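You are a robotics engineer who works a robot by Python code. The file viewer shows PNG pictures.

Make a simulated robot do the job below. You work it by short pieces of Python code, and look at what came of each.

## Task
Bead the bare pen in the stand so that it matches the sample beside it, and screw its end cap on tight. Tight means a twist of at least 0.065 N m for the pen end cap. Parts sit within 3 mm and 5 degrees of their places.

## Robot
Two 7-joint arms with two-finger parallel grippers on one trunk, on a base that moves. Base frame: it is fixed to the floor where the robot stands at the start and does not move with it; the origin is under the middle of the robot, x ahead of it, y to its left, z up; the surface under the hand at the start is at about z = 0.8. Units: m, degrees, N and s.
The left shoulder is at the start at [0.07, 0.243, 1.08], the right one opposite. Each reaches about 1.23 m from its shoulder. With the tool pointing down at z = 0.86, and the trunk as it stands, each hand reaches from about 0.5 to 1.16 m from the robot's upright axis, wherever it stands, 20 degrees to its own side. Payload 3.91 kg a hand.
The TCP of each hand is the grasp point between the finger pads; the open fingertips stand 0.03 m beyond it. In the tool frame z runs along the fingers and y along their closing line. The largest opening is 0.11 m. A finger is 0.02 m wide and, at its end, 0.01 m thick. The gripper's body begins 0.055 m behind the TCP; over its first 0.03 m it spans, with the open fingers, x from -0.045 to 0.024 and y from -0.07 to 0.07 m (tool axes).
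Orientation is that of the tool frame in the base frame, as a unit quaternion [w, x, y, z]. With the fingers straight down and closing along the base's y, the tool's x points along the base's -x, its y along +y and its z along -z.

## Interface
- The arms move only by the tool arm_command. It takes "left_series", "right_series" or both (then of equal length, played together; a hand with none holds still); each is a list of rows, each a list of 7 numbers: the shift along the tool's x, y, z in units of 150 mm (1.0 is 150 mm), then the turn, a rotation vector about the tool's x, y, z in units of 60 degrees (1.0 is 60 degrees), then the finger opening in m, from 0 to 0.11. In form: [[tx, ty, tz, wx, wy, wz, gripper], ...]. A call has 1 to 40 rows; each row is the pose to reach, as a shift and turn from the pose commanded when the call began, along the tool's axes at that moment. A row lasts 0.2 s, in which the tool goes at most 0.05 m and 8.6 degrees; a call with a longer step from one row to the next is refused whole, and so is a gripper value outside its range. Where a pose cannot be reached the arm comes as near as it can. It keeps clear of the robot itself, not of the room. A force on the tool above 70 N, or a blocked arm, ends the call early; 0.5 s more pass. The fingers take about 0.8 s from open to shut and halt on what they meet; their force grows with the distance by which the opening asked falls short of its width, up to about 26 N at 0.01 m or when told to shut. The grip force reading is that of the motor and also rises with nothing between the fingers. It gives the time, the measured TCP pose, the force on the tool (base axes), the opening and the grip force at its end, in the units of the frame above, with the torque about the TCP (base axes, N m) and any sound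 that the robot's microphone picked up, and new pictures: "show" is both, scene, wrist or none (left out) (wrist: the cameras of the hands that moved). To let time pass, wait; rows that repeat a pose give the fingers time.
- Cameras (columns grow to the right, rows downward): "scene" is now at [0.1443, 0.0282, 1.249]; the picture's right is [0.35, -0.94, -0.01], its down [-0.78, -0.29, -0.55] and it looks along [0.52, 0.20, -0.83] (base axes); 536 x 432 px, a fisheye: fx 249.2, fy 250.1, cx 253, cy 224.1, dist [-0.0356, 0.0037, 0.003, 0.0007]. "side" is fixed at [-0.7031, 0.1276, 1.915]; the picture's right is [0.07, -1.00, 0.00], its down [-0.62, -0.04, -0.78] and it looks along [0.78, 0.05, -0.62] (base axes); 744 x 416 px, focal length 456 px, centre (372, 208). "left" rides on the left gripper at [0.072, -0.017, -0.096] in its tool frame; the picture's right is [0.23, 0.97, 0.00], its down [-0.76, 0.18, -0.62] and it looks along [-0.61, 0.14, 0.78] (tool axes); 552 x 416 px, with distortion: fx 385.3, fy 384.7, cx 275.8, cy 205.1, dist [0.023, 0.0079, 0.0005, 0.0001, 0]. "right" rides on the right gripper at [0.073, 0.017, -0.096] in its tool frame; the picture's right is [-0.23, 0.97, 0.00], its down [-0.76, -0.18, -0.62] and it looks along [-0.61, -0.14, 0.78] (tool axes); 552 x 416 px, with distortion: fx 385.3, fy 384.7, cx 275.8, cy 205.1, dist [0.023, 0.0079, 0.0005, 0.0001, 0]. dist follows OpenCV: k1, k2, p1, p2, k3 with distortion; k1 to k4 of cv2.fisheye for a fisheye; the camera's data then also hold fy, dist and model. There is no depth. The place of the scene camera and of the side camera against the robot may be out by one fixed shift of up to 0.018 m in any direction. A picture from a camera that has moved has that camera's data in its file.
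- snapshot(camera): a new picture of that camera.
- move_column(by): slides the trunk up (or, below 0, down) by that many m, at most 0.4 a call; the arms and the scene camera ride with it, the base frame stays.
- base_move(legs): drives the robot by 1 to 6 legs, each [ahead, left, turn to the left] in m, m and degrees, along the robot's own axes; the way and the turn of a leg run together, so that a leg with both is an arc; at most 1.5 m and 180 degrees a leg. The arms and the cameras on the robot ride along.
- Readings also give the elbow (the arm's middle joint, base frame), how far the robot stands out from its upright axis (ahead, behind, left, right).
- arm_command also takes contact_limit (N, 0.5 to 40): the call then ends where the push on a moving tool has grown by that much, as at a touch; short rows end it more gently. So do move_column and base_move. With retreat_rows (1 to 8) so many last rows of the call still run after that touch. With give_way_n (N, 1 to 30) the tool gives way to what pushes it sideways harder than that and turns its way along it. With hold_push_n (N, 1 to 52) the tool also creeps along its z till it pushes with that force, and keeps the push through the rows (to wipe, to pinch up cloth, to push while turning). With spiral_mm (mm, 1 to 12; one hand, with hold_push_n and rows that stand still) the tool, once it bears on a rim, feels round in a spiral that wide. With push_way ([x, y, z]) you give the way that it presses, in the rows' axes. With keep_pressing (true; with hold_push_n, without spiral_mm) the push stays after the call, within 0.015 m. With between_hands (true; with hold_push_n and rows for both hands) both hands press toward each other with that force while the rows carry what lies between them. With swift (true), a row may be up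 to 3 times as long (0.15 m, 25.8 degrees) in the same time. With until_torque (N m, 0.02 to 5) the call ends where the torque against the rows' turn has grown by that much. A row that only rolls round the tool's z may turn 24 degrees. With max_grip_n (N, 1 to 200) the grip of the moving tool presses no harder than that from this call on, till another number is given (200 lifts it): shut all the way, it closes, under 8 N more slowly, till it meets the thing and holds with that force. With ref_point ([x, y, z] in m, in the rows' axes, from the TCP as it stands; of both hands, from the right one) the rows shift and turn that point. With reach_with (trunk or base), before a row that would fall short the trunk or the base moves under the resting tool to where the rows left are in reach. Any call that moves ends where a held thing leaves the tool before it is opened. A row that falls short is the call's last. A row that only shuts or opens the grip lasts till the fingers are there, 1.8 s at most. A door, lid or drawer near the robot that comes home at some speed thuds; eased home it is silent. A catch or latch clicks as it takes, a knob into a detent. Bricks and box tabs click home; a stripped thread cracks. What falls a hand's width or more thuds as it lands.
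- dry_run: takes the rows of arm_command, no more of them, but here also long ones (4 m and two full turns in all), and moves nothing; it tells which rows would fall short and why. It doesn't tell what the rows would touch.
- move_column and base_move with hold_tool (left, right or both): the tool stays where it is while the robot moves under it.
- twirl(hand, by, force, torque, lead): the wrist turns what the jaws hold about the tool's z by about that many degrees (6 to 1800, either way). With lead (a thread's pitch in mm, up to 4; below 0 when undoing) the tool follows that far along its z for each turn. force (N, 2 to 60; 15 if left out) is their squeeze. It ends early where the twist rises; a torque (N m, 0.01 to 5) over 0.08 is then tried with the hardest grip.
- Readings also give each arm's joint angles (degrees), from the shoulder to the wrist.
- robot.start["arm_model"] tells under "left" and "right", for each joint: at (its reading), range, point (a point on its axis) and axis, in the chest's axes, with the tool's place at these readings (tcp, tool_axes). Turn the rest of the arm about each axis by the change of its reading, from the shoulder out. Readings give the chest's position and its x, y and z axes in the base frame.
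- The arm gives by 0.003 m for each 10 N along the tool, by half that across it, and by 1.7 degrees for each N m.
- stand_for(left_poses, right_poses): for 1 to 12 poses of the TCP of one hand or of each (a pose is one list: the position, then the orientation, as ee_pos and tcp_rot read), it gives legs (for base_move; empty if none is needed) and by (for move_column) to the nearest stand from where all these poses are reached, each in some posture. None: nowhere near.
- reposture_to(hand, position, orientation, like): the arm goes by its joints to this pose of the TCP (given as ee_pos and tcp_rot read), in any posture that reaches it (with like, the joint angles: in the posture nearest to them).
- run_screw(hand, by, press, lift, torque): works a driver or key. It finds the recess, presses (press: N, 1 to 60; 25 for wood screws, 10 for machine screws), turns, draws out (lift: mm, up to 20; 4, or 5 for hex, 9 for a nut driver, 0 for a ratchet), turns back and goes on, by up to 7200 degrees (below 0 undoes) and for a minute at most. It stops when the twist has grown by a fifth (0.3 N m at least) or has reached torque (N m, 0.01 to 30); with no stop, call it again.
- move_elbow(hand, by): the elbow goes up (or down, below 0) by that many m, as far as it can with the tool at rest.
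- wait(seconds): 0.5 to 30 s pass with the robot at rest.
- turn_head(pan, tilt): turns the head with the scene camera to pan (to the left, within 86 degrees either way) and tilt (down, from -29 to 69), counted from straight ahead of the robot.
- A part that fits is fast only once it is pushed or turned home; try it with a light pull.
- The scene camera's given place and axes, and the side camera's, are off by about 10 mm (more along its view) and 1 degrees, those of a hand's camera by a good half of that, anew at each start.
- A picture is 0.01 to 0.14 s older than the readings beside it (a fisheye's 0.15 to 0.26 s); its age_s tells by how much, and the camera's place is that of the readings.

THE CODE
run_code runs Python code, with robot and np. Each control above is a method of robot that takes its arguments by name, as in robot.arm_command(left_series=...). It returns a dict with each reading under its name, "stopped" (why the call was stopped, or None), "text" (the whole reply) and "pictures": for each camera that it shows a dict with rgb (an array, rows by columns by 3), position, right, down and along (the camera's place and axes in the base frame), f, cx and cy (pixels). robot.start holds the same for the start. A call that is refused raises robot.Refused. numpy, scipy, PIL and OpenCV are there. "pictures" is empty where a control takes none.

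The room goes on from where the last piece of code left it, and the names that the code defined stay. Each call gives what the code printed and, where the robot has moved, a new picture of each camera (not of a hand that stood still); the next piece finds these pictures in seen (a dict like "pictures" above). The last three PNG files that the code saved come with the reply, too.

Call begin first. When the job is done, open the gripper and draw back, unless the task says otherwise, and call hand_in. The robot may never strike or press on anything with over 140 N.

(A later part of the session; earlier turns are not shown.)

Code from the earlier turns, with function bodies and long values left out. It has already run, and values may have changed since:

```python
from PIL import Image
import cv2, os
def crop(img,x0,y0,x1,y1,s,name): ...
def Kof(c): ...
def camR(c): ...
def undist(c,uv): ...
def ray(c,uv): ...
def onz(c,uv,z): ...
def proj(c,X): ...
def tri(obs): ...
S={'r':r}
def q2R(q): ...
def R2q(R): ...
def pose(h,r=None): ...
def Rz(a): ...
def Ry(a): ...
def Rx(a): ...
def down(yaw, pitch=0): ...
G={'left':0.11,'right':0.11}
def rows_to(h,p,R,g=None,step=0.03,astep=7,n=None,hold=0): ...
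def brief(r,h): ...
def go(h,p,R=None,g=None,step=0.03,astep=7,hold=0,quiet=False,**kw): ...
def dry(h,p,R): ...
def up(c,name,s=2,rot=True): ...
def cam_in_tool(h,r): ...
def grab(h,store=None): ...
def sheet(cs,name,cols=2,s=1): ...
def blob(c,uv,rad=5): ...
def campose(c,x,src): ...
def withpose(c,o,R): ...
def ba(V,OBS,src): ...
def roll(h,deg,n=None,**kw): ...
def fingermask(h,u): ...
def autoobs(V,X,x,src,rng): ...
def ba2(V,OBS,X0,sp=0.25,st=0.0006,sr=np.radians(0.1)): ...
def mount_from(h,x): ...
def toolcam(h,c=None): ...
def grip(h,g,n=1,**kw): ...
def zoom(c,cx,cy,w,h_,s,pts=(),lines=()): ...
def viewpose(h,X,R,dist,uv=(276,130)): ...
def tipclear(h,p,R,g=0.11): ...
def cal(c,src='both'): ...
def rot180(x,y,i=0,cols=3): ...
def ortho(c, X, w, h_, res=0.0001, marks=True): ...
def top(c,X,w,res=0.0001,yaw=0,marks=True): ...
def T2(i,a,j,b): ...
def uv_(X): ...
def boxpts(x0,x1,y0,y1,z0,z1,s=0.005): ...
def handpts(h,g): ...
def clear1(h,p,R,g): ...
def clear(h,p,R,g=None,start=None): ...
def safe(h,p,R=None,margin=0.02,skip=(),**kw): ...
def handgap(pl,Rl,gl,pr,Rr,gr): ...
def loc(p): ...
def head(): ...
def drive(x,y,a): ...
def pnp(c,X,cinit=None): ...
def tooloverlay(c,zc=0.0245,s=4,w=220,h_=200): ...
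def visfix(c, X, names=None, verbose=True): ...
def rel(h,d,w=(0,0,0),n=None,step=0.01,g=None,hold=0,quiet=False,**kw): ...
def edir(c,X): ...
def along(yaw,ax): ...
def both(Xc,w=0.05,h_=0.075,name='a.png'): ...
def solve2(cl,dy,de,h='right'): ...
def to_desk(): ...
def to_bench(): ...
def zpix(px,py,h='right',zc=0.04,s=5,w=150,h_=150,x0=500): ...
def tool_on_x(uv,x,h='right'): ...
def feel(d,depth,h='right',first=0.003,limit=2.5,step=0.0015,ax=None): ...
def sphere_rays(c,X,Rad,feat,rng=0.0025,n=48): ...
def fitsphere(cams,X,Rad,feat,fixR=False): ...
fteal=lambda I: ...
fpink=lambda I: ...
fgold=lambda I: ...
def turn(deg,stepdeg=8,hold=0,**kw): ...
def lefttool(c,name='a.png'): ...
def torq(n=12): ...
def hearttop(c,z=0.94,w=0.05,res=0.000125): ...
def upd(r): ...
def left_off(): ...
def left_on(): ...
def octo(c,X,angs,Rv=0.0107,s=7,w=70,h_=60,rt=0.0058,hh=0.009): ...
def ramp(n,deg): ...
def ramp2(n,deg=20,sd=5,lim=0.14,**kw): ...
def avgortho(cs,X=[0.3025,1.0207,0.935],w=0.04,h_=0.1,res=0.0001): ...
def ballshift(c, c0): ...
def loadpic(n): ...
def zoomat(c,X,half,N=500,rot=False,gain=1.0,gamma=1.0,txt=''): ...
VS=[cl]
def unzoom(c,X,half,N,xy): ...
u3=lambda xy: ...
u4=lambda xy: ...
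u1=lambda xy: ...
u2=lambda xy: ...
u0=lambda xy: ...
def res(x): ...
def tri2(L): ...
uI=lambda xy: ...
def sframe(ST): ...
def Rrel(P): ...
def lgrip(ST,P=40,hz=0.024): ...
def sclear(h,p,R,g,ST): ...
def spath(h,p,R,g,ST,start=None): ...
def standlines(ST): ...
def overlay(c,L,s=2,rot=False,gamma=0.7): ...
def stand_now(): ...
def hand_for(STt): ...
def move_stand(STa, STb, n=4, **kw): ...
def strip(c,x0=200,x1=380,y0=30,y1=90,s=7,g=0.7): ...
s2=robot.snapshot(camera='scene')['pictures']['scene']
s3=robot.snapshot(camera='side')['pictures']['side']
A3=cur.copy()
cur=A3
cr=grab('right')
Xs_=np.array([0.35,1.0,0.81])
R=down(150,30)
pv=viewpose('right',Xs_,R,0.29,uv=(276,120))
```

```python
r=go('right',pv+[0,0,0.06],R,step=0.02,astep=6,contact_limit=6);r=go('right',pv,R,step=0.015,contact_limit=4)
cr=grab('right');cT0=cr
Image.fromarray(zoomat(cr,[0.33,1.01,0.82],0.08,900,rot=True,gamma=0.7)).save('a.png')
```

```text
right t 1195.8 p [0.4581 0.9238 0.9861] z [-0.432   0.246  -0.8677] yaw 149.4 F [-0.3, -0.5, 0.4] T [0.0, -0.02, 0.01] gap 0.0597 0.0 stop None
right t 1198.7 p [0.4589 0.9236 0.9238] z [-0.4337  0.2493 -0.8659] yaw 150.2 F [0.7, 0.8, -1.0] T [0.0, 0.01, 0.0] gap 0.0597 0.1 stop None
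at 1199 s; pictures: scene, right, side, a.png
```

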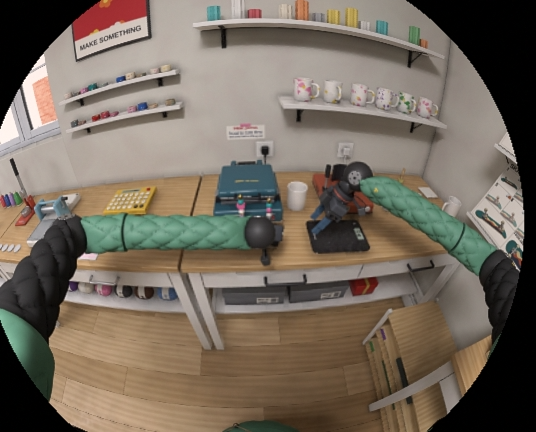

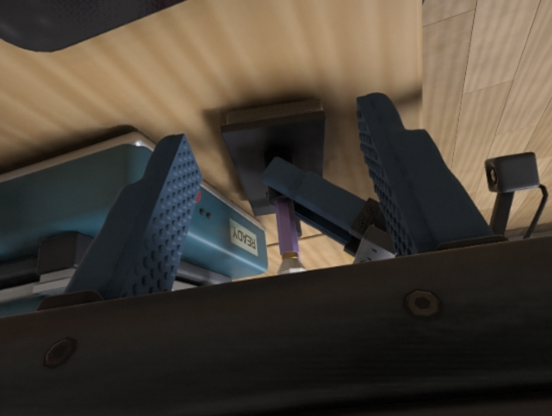

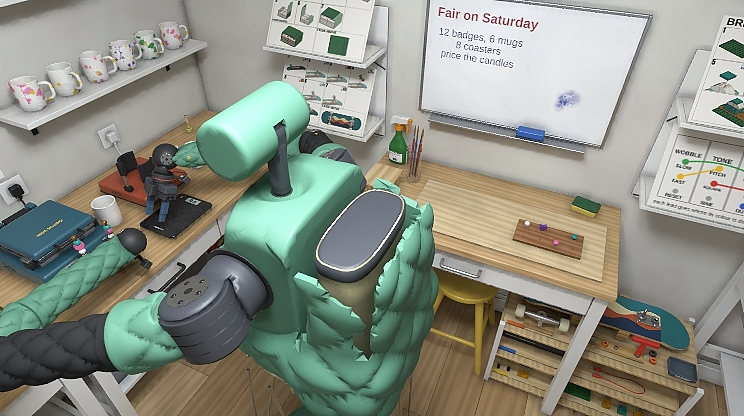

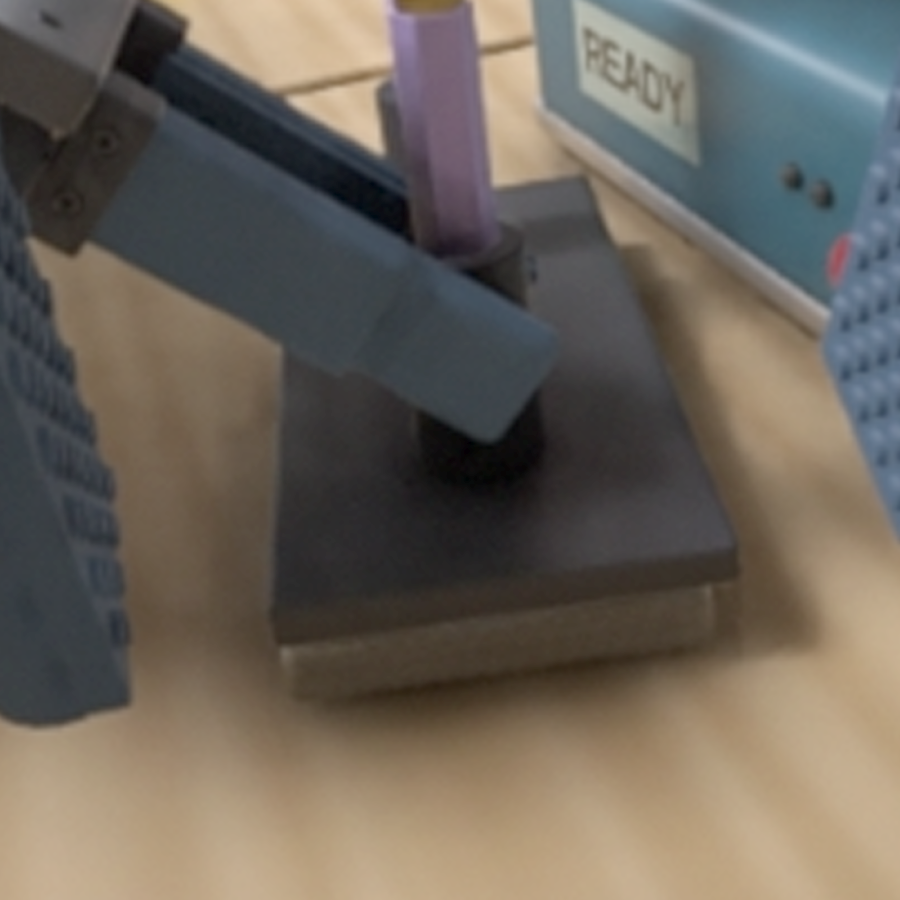

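```python
B1=cur.copy();B1[2]-=0.001;r=move_stand(cur,B1,n=1);cur=B1
TG=np.array([0.251,1.0424,cur[2],-32.8,0,0]);B0_=cur.copy()
nx=B0_+(TG-B0_)*0.2;r=move_stand(cur,nx,n=4,contact_limit=15);cur=nx
cr=grab('right')
def tinview(c):
    o,Rs=sframe(stand_now());return zoomat(c,o+Rs@[0.083,0,-0.008],0.055,600,rot=True,gamma=0.7)
Image.fromarray(np.hstack([zoomat(cT0,[0.358,0.996,0.816],0.055,600,rot=True,gamma=0.7),tinview(cr)])).save('a.png')
```

```text
stand [  0.293    1.0428   0.8222 -35.6419  -0.4956  -0.1626] F [0.47, 0.49, 0.85] T [0.06, -0.03, -0.02] gap 0.0211 None []
stand [  0.286    1.0425   0.823  -35.665   -0.543   -0.0703] F [4.62, -1.09, 1.59] T [0.02, -0.04, -0.15] gap 0.0211 None []
at 1202 s; pictures: scene, left, side, a.png
```

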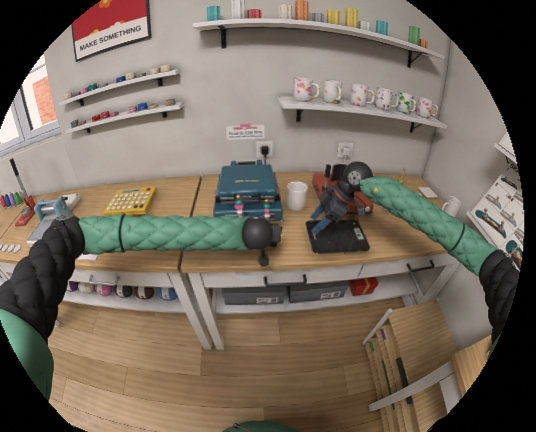

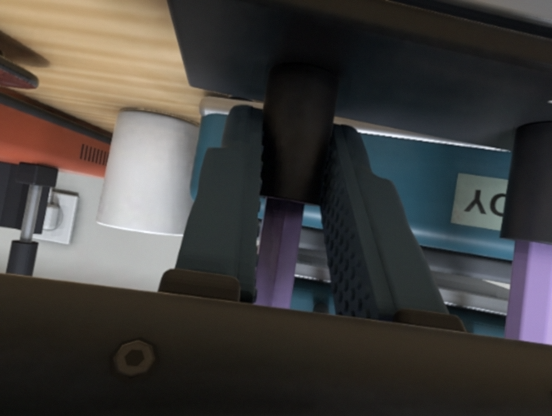

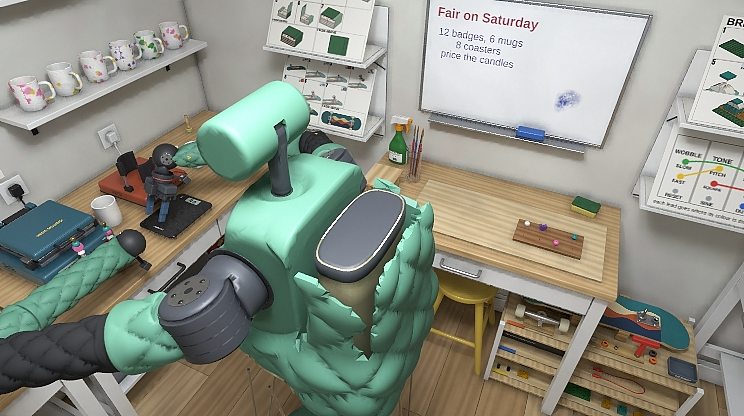

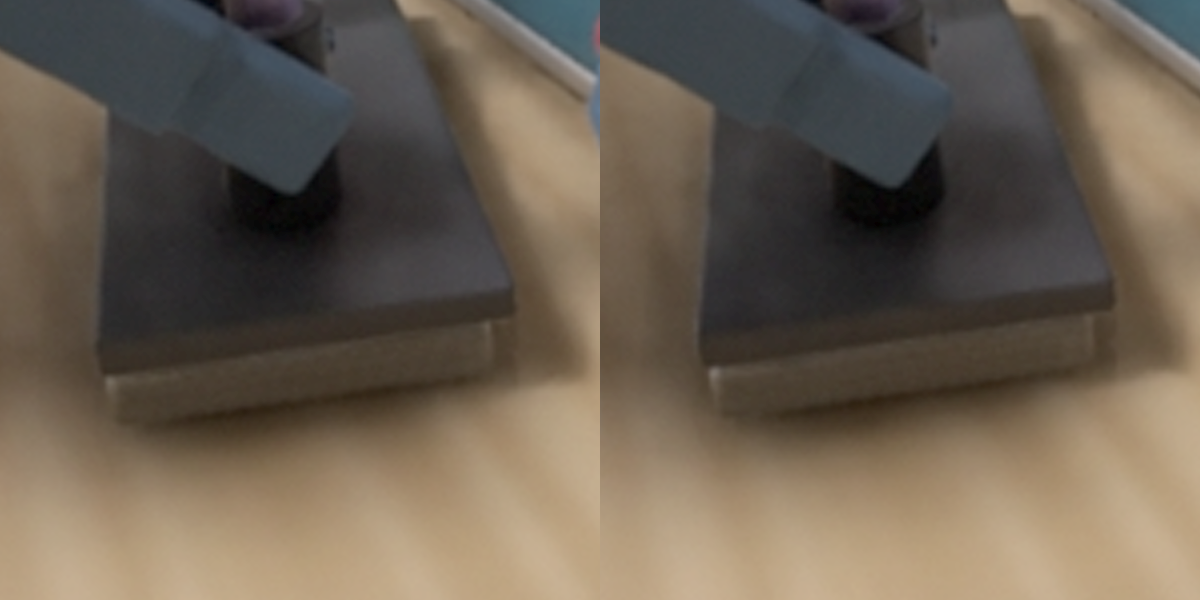

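```python
ims=[]
for f_ in (0.45,0.72,1.0):
    nx=B0_+(TG-B0_)*f_;print(spath('left',*hand_for(nx),0.022,nx).get('hot'))
    r=move_stand(cur,nx,n=5,contact_limit=15);cur=nx
    cr=grab('right');ims.append(tinview(cr))
    if r['stopped']: break
Image.fromarray(np.hstack(ims)).resize((1500,500)).save('a.png')
```

```text
0.0566
stand [  0.276    1.042    0.8236 -34.8131  -0.6601  -0.0287] F [4.13, 0.62, 1.95] T [-0.02, -0.07, -0.14] gap 0.0211 None []
0.06
stand [  0.2649   1.0413   0.8243 -34.2403  -0.646   -0.0288] F [4.19, 0.66, 1.7] T [0.0, -0.06, -0.15] gap 0.0211 None []
0.064
stand [  0.2538   1.0419   0.8234 -33.3692  -0.6002  -0.0744] F [4.19, -0.29, 1.91] T [0.01, -0.06, -0.15] gap 0.0211 None []
at 1208 s; pictures: scene, left, side, a.png
```

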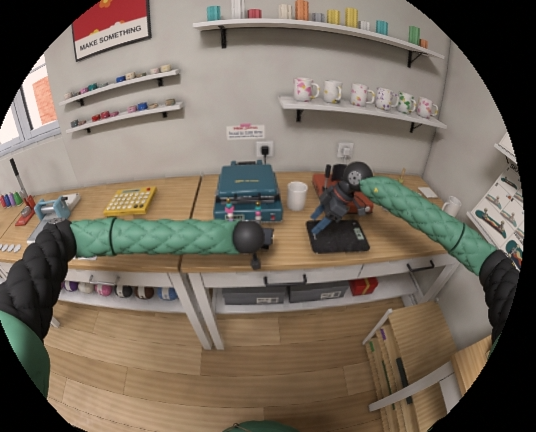

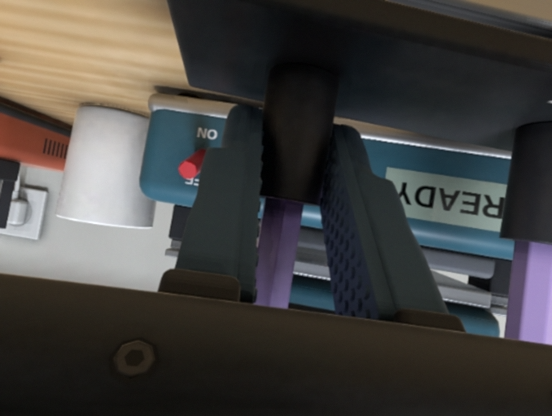

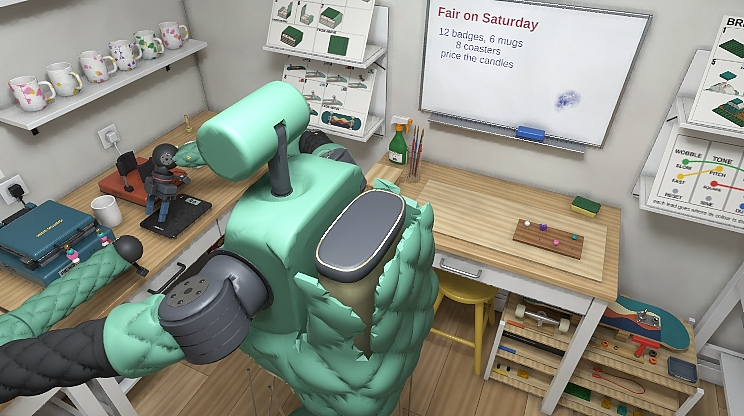

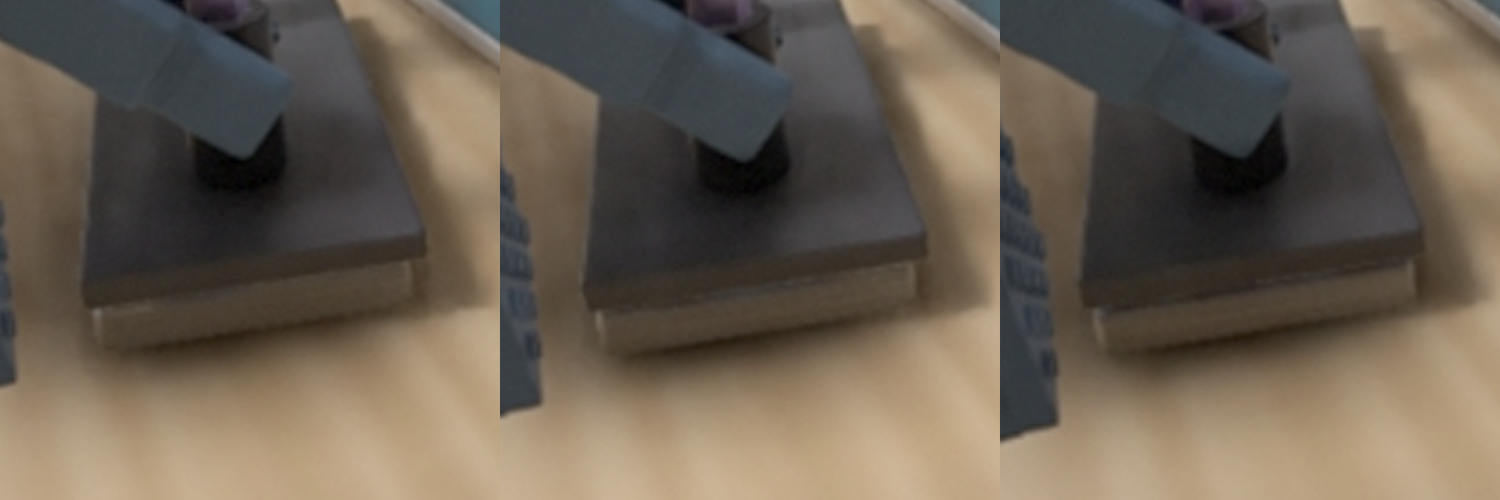

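```python
e1s=np.array([np.cos(np.radians(-33)),np.sin(np.radians(-33))])
nx=cur.copy();nx[0]+=0.0025;r=move_stand(cur,nx,n=1);cur=nx
nx=cur.copy();nx[2]+=0.006;nx[4]+=0.6;r=move_stand(cur,nx,n=3);cur=nx
nx=cur.copy();nx[:2]+=0.008*e1s;r=move_stand(cur,nx,n=4,contact_limit=8);cur=nx
nx=cur.copy();nx[2]-=0.0052;nx[4]-=0.6;r=move_stand(cur,nx,n=3);cur=nx
cr=grab('right');Image.fromarray(np.hstack([ims[-1],tinview(cr)])).save('a.png')
print(S['r']['left_mean force'],S['r']['left_ft_torque'])
```

```text
stand [  0.2537   1.0418   0.8234 -33.2114  -0.5024  -0.1394] F [-2.55, 0.99, 2.46] T [0.02, -0.03, -0.16] gap 0.0211 None []
stand [  0.255    1.041    0.8256 -33.1483  -0.8541  -0.5663] F [0.09, -0.49, -2.72] T [-0.34, -0.27, 0.0] gap 0.0211 None []
stand [  0.2622   1.0377   0.8261 -33.1305  -0.8121  -0.4254] F [0.18, 0.12, -2.85] T [-0.31, -0.28, -0.01] gap 0.0211 None []
stand [  0.2617   1.037    0.8229 -33.2114  -0.5024  -0.1394] F [0.8, 1.63, -0.21] T [0.0, 0.03, -0.09] gap 0.0211 None []
[1.23, 1.53, 0.59] [0.02, 0.01, -0.08]
at 1213 s; pictures: scene, left, side, a.png
```

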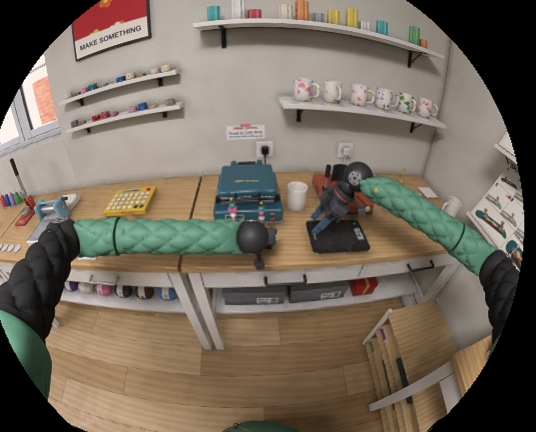

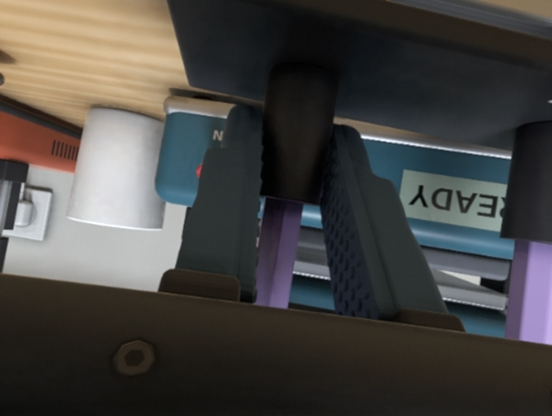

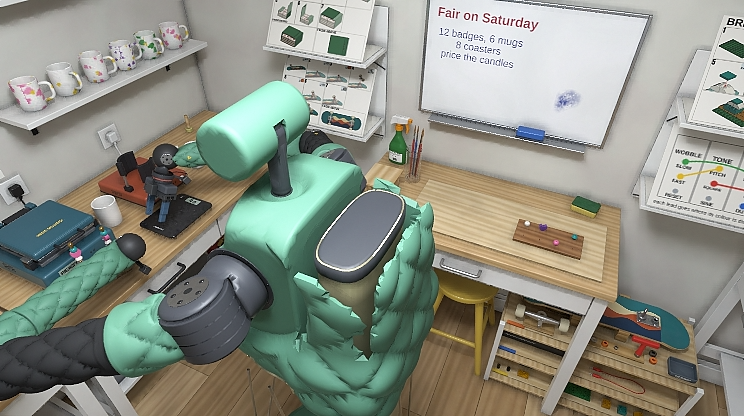

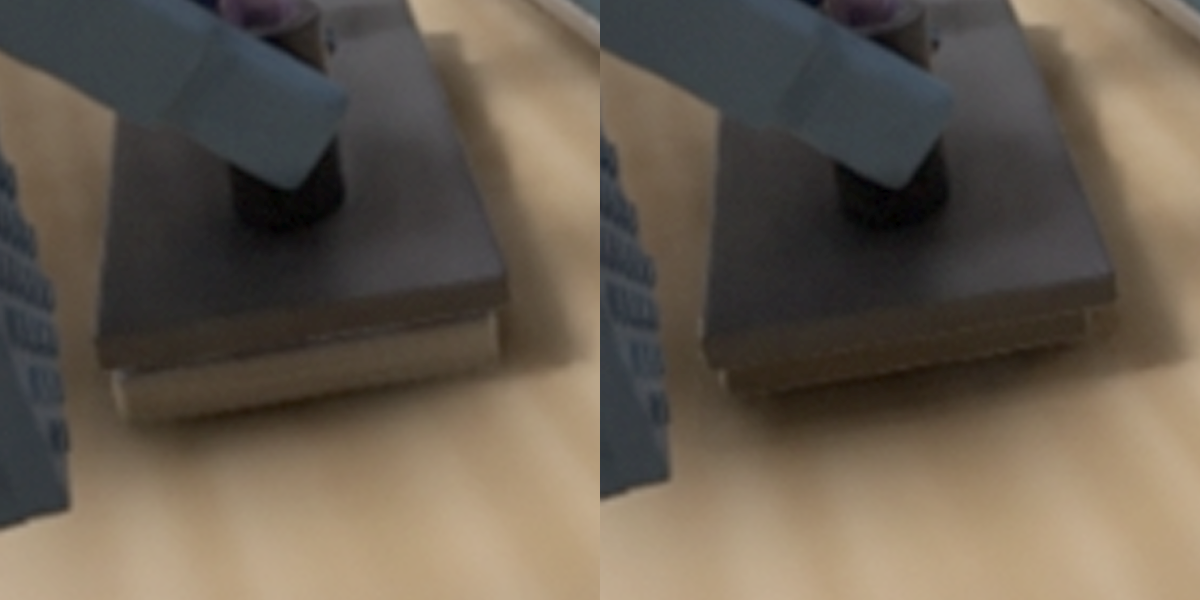

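```python
r=upd(robot.wait(seconds=0.5));brief(r,'left');brief(r,'right');print(r['right_joint angles'],G)
STn=stand_now();print(STn)
o,Rs=sframe(STn);AXP=o+Rs@[0.045,0,0.115];print('pen axis at heart',AXP)
pl,Rl=pose('left')
for z in (0.9635,0.967,0.97):
    print(z,[(a,round(float(handgap(pl,Rl,0.022,np.array([AXP[0],AXP[1],z]),down(a),0.044)),3)) for a in range(-10,-150,-15)])
for P in (30,33):
    p2,R2=lgrip(np.r_[STn[:4],0,0],P)
    print(P,sclear('left',p2,R2,0.046,STn),[(a,round(float(handgap(p2,R2,0.022,np.array([AXP[0],AXP[1],0.9645]),down(a),0.044)),3)) for a in range(-10,-150,-15)])
```

```text
left t 1213.4 p [0.291  1.0012 0.86  ] z [ 0.42    0.6436 -0.6399] yaw 56.9 F [0.6, 1.7, 1.7] T [0.0, -0.01, -0.07] gap 0.0211 24.9 stop None
right t 1213.4 p [0.4573 0.9237 0.9245] z [-0.4337  0.2493 -0.8659] yaw 150.2 F [0.4, -0.6, 0.1] T [0.01, 0.01, 0.02] gap 0.0597 0.0 stop None
[56.2, 50.3, -60.8, 104.6, -93.0, 71.9, 143.7] {'left': 0, 'right': 0.06}
[  0.2615   1.0368   0.8228 -33.0709  -0.5683  -0.1198]
pen axis at heart [0.2984 1.0131 0.9382]
0.9635 [(-10, 0.002), (-25, 0.002), (-40, 0.002), (-55, 0.002), (-70, 0.004), (-85, 0.004), (-100, 0.006), (-115, 0.012), (-130, 0.013), (-145, 0.007)]
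0.967 [(-10, 0.002), (-25, 0.002), (-40, 0.002), (-55, 0.002), (-70, 0.004), (-85, 0.006), (-100, 0.009), (-115, 0.014), (-130, 0.014), (-145, 0.009)]
0.97 [(-10, 0.005), (-25, 0.005), (-40, 0.005), (-55, 0.005), (-70, 0.006), (-85, 0.007), (-100, 0.011), (-115, 0.016), (-130, 0.016), (-145, 0.012)]
30 {'sample': 0.0304, 'mine': 0.0116, 'plate': 0.0082, 'hot': 0.0674, 'sw': 0.0624, 'bench': 0.0047} [(-10, 0.013), (-25, 0.013), (-40, 0.014), (-55, 0.014), (-70, 0.015), (-85, 0.017), (-100, 0.022), (-115, 0.029), (-130, 0.029), (-145, 0.022)]
33 {'sample': 0.0273, 'mine': 0.0116, 'plate': 0.008, 'hot': 0.0672, 'sw': 0.0622, 'bench': 0.0087} [(-10, 0.01), (-25, 0.01), (-40, 0.01), (-55, 0.011), (-70, 0.011), (-85, 0.013), (-100, 0.018), (-115, 0.024), (-130, 0.025), (-145, 0.018)]
at 1213 s; pictures: scene, side
```

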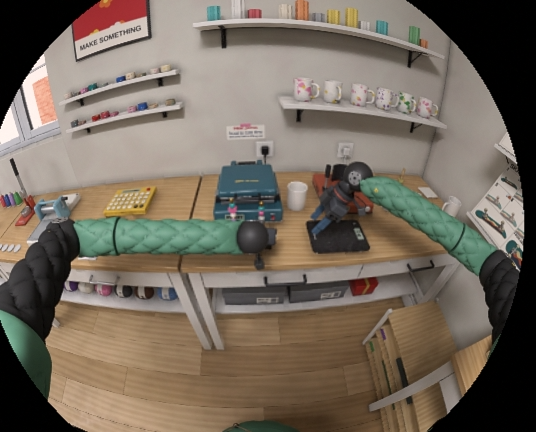

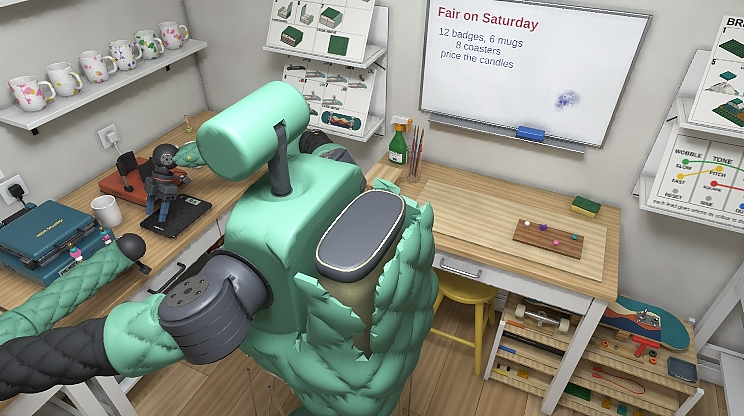

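```python
c_a=grab('right')
r=grip('left',0,2,max_grip_n=5);r=grip('left',0.046,3);brief(r,'left')
r=upd(robot.wait(seconds=5));c_b=grab('right')
Image.fromarray(np.hstack([tinview(c_a),tinview(c_b)])).save('a.png')
STn=np.r_[STn[0],STn[1],0.8235,STn[3],0,0]
cl=grab('left');Image.fromarray(overlay(cl,standlines(STn),rot=True)).save('b.png')
p2,R2=lgrip(STn,32,hz=0.023);p2=p2-0.002*R2[:,2]
print(p2,spath('left',p2,R2,0.046,STn),robot.dry_run(left_series=rows_to('left',p2,R2))['text'][:200])
```

```text
left t 1216.1 p [0.2913 1.0021 0.861 ] z [ 0.4161  0.6449 -0.6411] yaw 57.0 F [-0.3, 0.4, 0.6] T [0.03, 0.03, -0.01] gap 0.0459 0.1 stop None
[0.2895 0.9973 0.8576] {'sample': 0.0164, 'mine': 0.0108, 'plate': 0.0089, 'hot': 0.0651, 'sw': 0.06, 'bench': 0.0092} left hand would fall short: row 2 (row 2: joint 5 at its end (1 is at the shoulder); short by 0.002 m and 3.0 degrees; another posture of the arm reaches the last pose; with reach_with the robot looks
at 1222 s; pictures: scene, left, side, a.png, b.png
```

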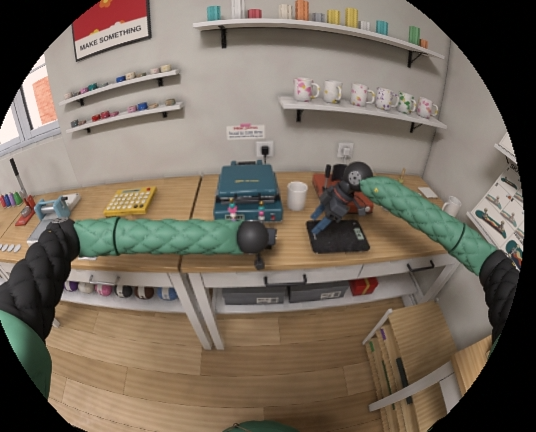

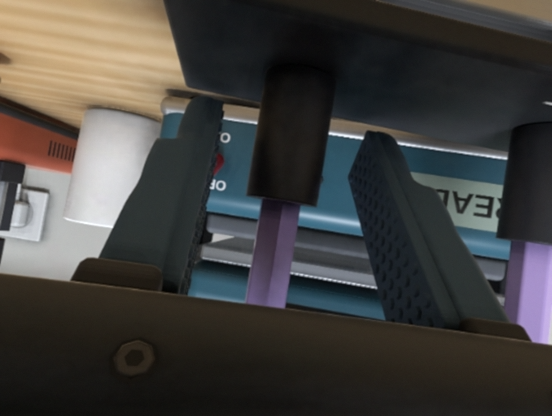

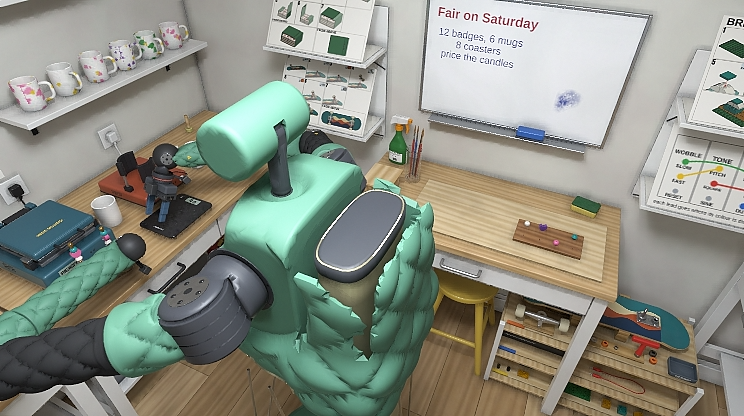

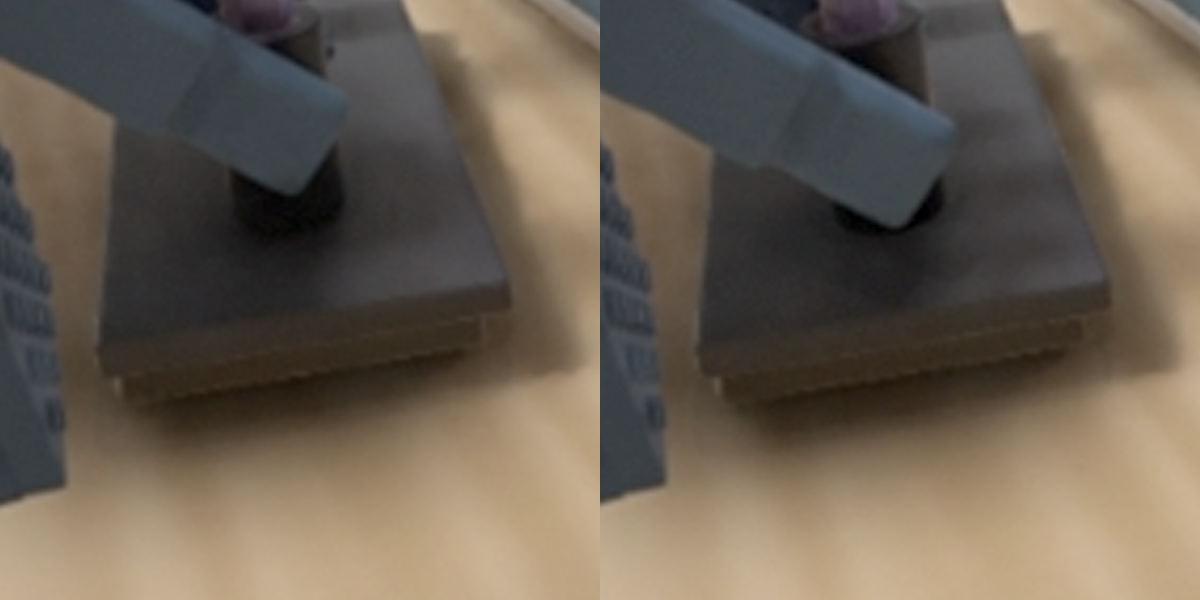

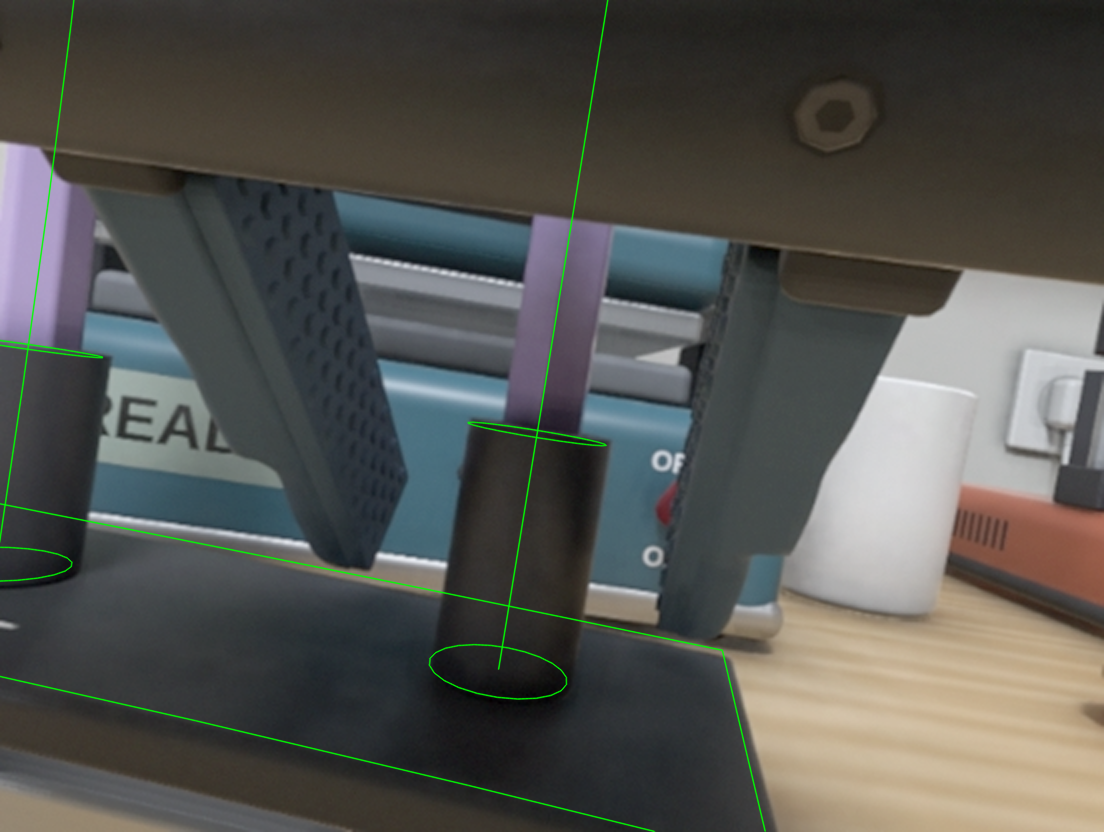

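```python
print(S['r']['left_joint angles'],S['r']['left_elbow'],[j['range'] for j in robot.start['arm_model']['left']['joints']] if 'joints' in robot.start['arm_model']['left'] else robot.start['arm_model']['left'])
STn[:2]+=0.001*e1s
o,Rs=sframe(STn);AXP=o+Rs@[0.045,0,0.115]
for P in (32,34,35,36,37):
    p2,R2=lgrip(STn,P,hz=0.022);p2=p2-0.003*R2[:,2]
    print(P,sclear('left',p2,R2,0.046,STn),robot.dry_run(left_series=rows_to('left',p2,R2))['text'][:130])
    print('   closed',[round(float(handgap(p2,R2,0.022,np.array([AXP[0],AXP[1],0.9655]),down(a),0.028)),3) for a in range(-10,-150,-15)],'open',[round(float(handgap(p2,R2,0.022,np.array([AXP[0],AXP[1],0.9655]),down(a),0.038)),3) for a in range(-10,-150,-15)])
```

```text
[71.1, 31.3, -96.4, 110.3, -162.3, 69.3, -95.2] [-0.2774, 0.9519, 1.0802] {'at': [96.83, 31.57, -63.95, 110.0, -73.53, 115.18, -96.56], 'range': [[-66.0, 170.0], [-23.0, 147.0], [-147.0, 147.0], [2.0, 144.0], [-164.0, 164.0], [-115.0, 115.0], [-172.0, 172.0]], 'point': [[0.0611, 0.1588, 0.0008], [0.0611, 0.2454, 0.0006], [0.1982, 0.3304, 0.0179], [0.5333, 0.5003, 0.0769], [0.5835, 0.3656, 0.1557], [0.6164, 0.061, 0.302], [0.6173, 0.0608, 0.247]], 'axis': [[0.0, -1.0, 0.0027], [-0.1271, 0.0027, 0.9919], [-0.8451, -0.5238, -0.1069], [0.3422, -0.3765, -0.8609], [-0.0969, 0.8972, -0.4308], [0.9933, 0.1146, 0.0153], [-0.0159, 0.0043, 0.9999]], 'slides': [False, False, False, False, False, False, False], 'tcp': [0.6194, 0.0602, 0.112], 'tool_axes': [[-0.9999, -0.0003, -0.0159], [-0.0002, 1.0, -0.0043], [0.0159, -0.0043, -0.9999]]}
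32 {'sample': 0.03, 'mine': 0.012, 'plate': 0.0084, 'hot': 0.07, 'sw': 0.0649, 'bench': 0.0102} left hand would fall short: row 2 (row 2: joint 5 at its end (1 is at the shoulder); short by 0.003 m and 3.0 degrees; another pos
   closed [0.017, 0.018, 0.018, 0.017, 0.018, 0.02, 0.024, 0.029, 0.03, 0.025] open [0.014, 0.014, 0.014, 0.014, 0.015, 0.018, 0.022, 0.029, 0.029, 0.023]
34 {'sample': 0.0277, 'mine': 0.012, 'plate': 0.0084, 'hot': 0.0698, 'sw': 0.0647, 'bench': 0.0128} every row is in reach
   closed [0.014, 0.015, 0.015, 0.014, 0.015, 0.017, 0.021, 0.026, 0.026, 0.021] open [0.011, 0.012, 0.012, 0.011, 0.012, 0.015, 0.019, 0.025, 0.026, 0.019]
35 {'sample': 0.0264, 'mine': 0.012, 'plate': 0.0084, 'hot': 0.0698, 'sw': 0.0647, 'bench': 0.0145} every row is in reach
   closed [0.013, 0.013, 0.014, 0.013, 0.013, 0.016, 0.02, 0.024, 0.025, 0.02] open [0.01, 0.01, 0.01, 0.01, 0.011, 0.013, 0.017, 0.024, 0.024, 0.018]
36 {'sample': 0.0251, 'mine': 0.012, 'plate': 0.0084, 'hot': 0.0697, 'sw': 0.0646, 'bench': 0.0164} every row is in reach
   closed [0.011, 0.012, 0.012, 0.011, 0.012, 0.014, 0.018, 0.023, 0.023, 0.018] open [0.009, 0.009, 0.009, 0.009, 0.01, 0.012, 0.016, 0.022, 0.023, 0.016]
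37 {'sample': 0.0238, 'mine': 0.012, 'plate': 0.0084, 'hot': 0.0696, 'sw': 0.0645, 'bench': 0.0184} every row is in reach
   closed [0.01, 0.011, 0.011, 0.01, 0.011, 0.013, 0.016, 0.021, 0.022, 0.017] open [0.008, 0.008, 0.008, 0.008, 0.008, 0.01, 0.014, 0.021, 0.021, 0.015]
at 1222 s; pictures: scene, side
```

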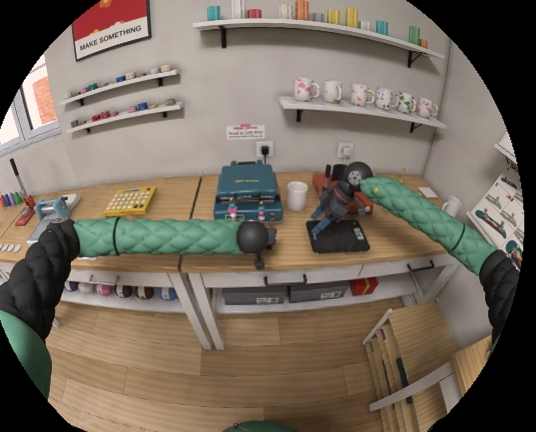

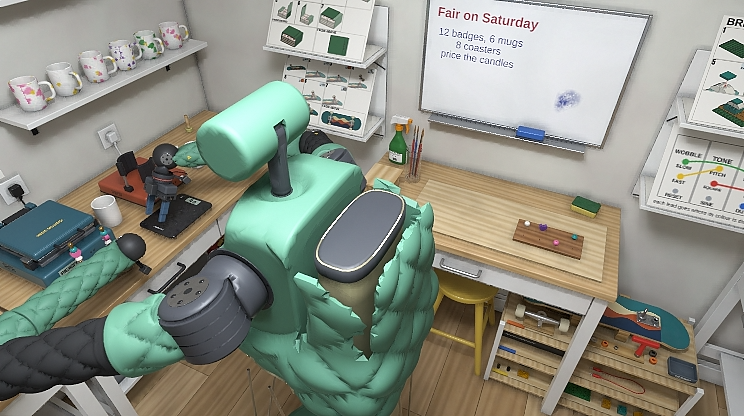

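```python
p2,R2=lgrip(STn,36,hz=0.022);p2=p2-0.003*R2[:,2]
r=go('left',p2,R2,step=0.003,astep=2,hold=1,contact_limit=3)
cl=grab('left');Image.fromarray(overlay(cl,standlines(STn),rot=True)).save('b.png')
r=grip('left',0,1,max_grip_n=7);brief(r,'left')
r=grip('left',0,2,max_grip_n=200);brief(r,'left')
pv,Rv=pose('right')
r=go('right',pv+[0,0,0.08],Rv,step=0.02,quiet=True)
pq=np.array([0.40,0.968,1.05]);r=go('right',pq,down(160),step=0.02,astep=6,g=0.038)
r=turn(-180,12)
pq=np.array([AXP[0],AXP[1],1.03]);print(spath('right',pq,down(-20),0.038,STn),handgap(*pose('left'),0.022,pq,down(-20),0.038))
r=go('right',pq+[0,0,0.02],down(-20),step=0.02,contact_limit=4);r=go('right',pq,down(-20),step=0.01,contact_limit=3)
cr=grab('right')
Image.fromarray(top(cal(cr),[AXP[0],AXP[1],0.94],0.07,0.0001,STn[3])).save('a.png')
```

```text
left t 1223.5 p [0.2896 0.9962 0.8577] z [ 0.4414  0.6755 -0.5907] yaw 57.0 F [0.3, 0.3, -0.7] T [-0.01, 0.03, -0.02] gap 0.0459 0.1 stop None
left t 1226.2 p [0.2894 0.9961 0.8578] z [ 0.4414  0.6755 -0.5907] yaw 57.0 F [-1.6, 1.8, 1.5] T [0.05, 0.04, 0.03] gap 0.021 5.0 stop None
left t 1226.9 p [0.2894 0.9961 0.8579] z [ 0.4414  0.6755 -0.5907] yaw 57.0 F [-0.2, 0.2, 0.3] T [0.01, -0.04, 0.01] gap 0.0208 25.8 stop None
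right t 1229.8 p [0.4001 0.9687 1.0502] z [-0.0032  0.0046 -1.    ] yaw 160.1 F [0.2, 0.2, -0.1] T [-0.01, 0.03, 0.04] gap 0.0377 0.0 stop None
right t 1233.3 p [0.4004 0.9684 1.0507] z [-0.0029  0.0066 -1.    ] yaw -19.6 F [0.8, 0.4, -0.2] T [0.02, -0.01, 0.0] gap 0.0375 0.0 stop None
[81.4, 38.4, -77.6, 101.3, -96.0, 97.4, -30.7] ["right joints allow a turn about the tool's z of: [200.0, -140.0]"]
{'mine': 0.0209, 'hot': 0.0746, 'sample': 0.065} 0.061941217940616244
right t 1238.2 p [0.2994 1.0124 1.0486] z [ 0.0039 -0.0007 -1.    ] yaw -20.4 F [1.0, -0.1, 0.5] T [-0.03, 0.0, 0.01] gap 0.0375 0.0 stop None
right t 1239.4 p [0.3012 1.0124 1.0311] z [ 0.0039 -0.0007 -1.    ] yaw -19.8 F [-0.2, -0.1, -0.4] T [-0.01, 0.0, -0.01] gap 0.0375 0.0 stop None
at 1240 s; pictures: scene, right, left, side, b.png, a.png
```

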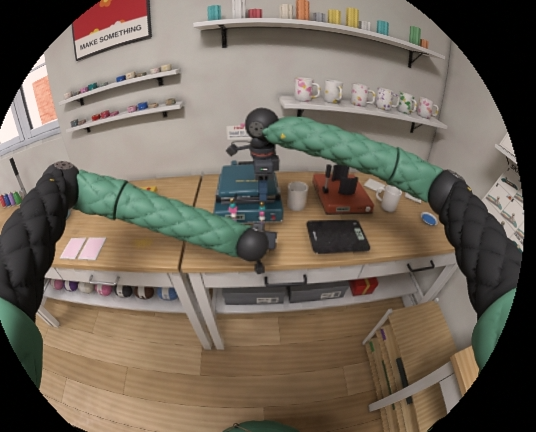

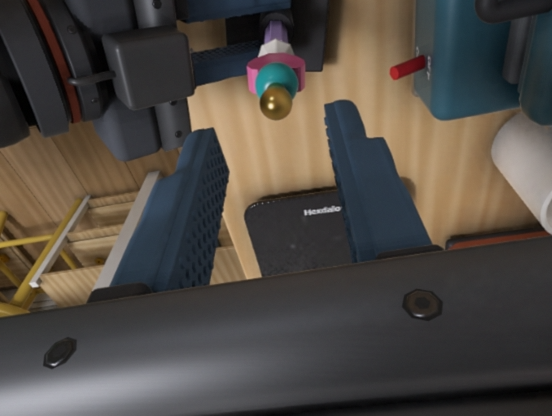

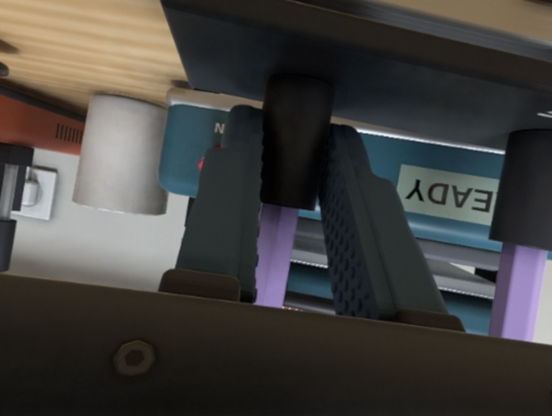

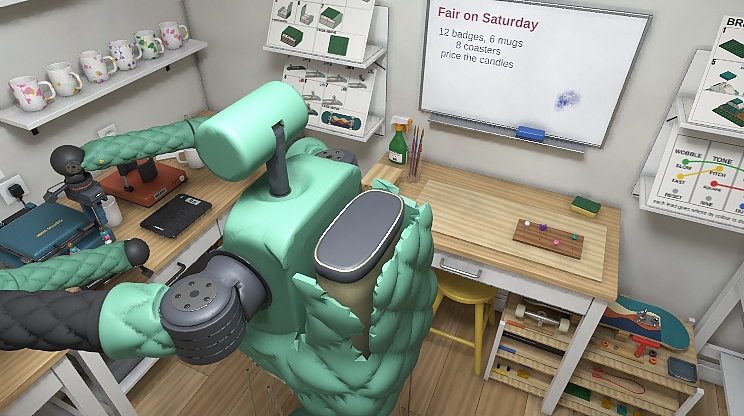

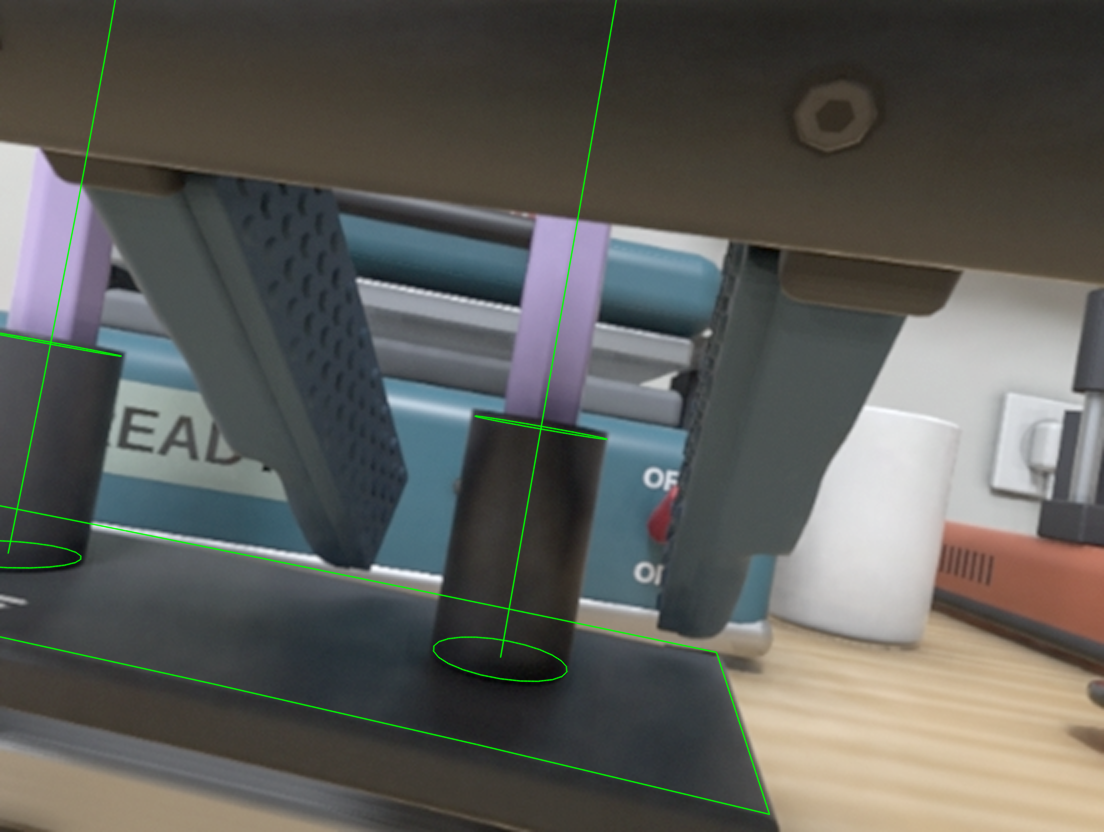

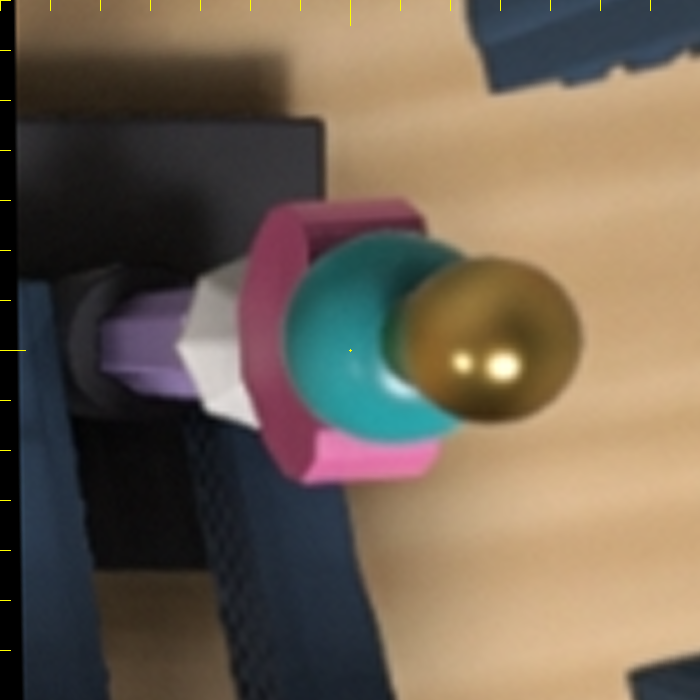

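```python
HP=AXP+Rs@[0.0002,0.0009,0];print(HP)
r=go('right',np.array([HP[0],HP[1],0.99]),down(-30.2),step=0.006,astep=3,contact_limit=2.5)
cr=grab('right');a=hearttop(cr,res=0.0001,w=0.06)
r=rel('right',np.array([HP[0],HP[1],0.9655])-pose('right')[0],step=0.005,contact_limit=2.5)
cr=grab('right');b=hearttop(cr,res=0.0001,w=0.06)
Image.fromarray(np.hstack([a,b])).save('a.png')
print(S['r']['left_mean force'],S['r']['right_mean force'])
```

```text
[0.3007 1.0123 0.9385]
right t 1241.9 p [0.3003 1.0117 0.9908] z [-0.0079 -0.0061 -0.9999] yaw -30.4 F [0.0, 0.9, -0.1] T [0.01, -0.03, 0.02] gap 0.0375 0.1 stop None
right t 1244.0 p [0.3007 1.0131 0.964 ] z [-0.0098 -0.0056 -0.9999] yaw -30.3 F [-0.9, 0.0, -0.3] T [0.02, 0.02, -0.01] gap 0.0375 0.1 stop None
[0.37, -0.15, -0.23] [0.2, 0.22, -0.31]
at 1244 s; pictures: scene, right, side, a.png
```

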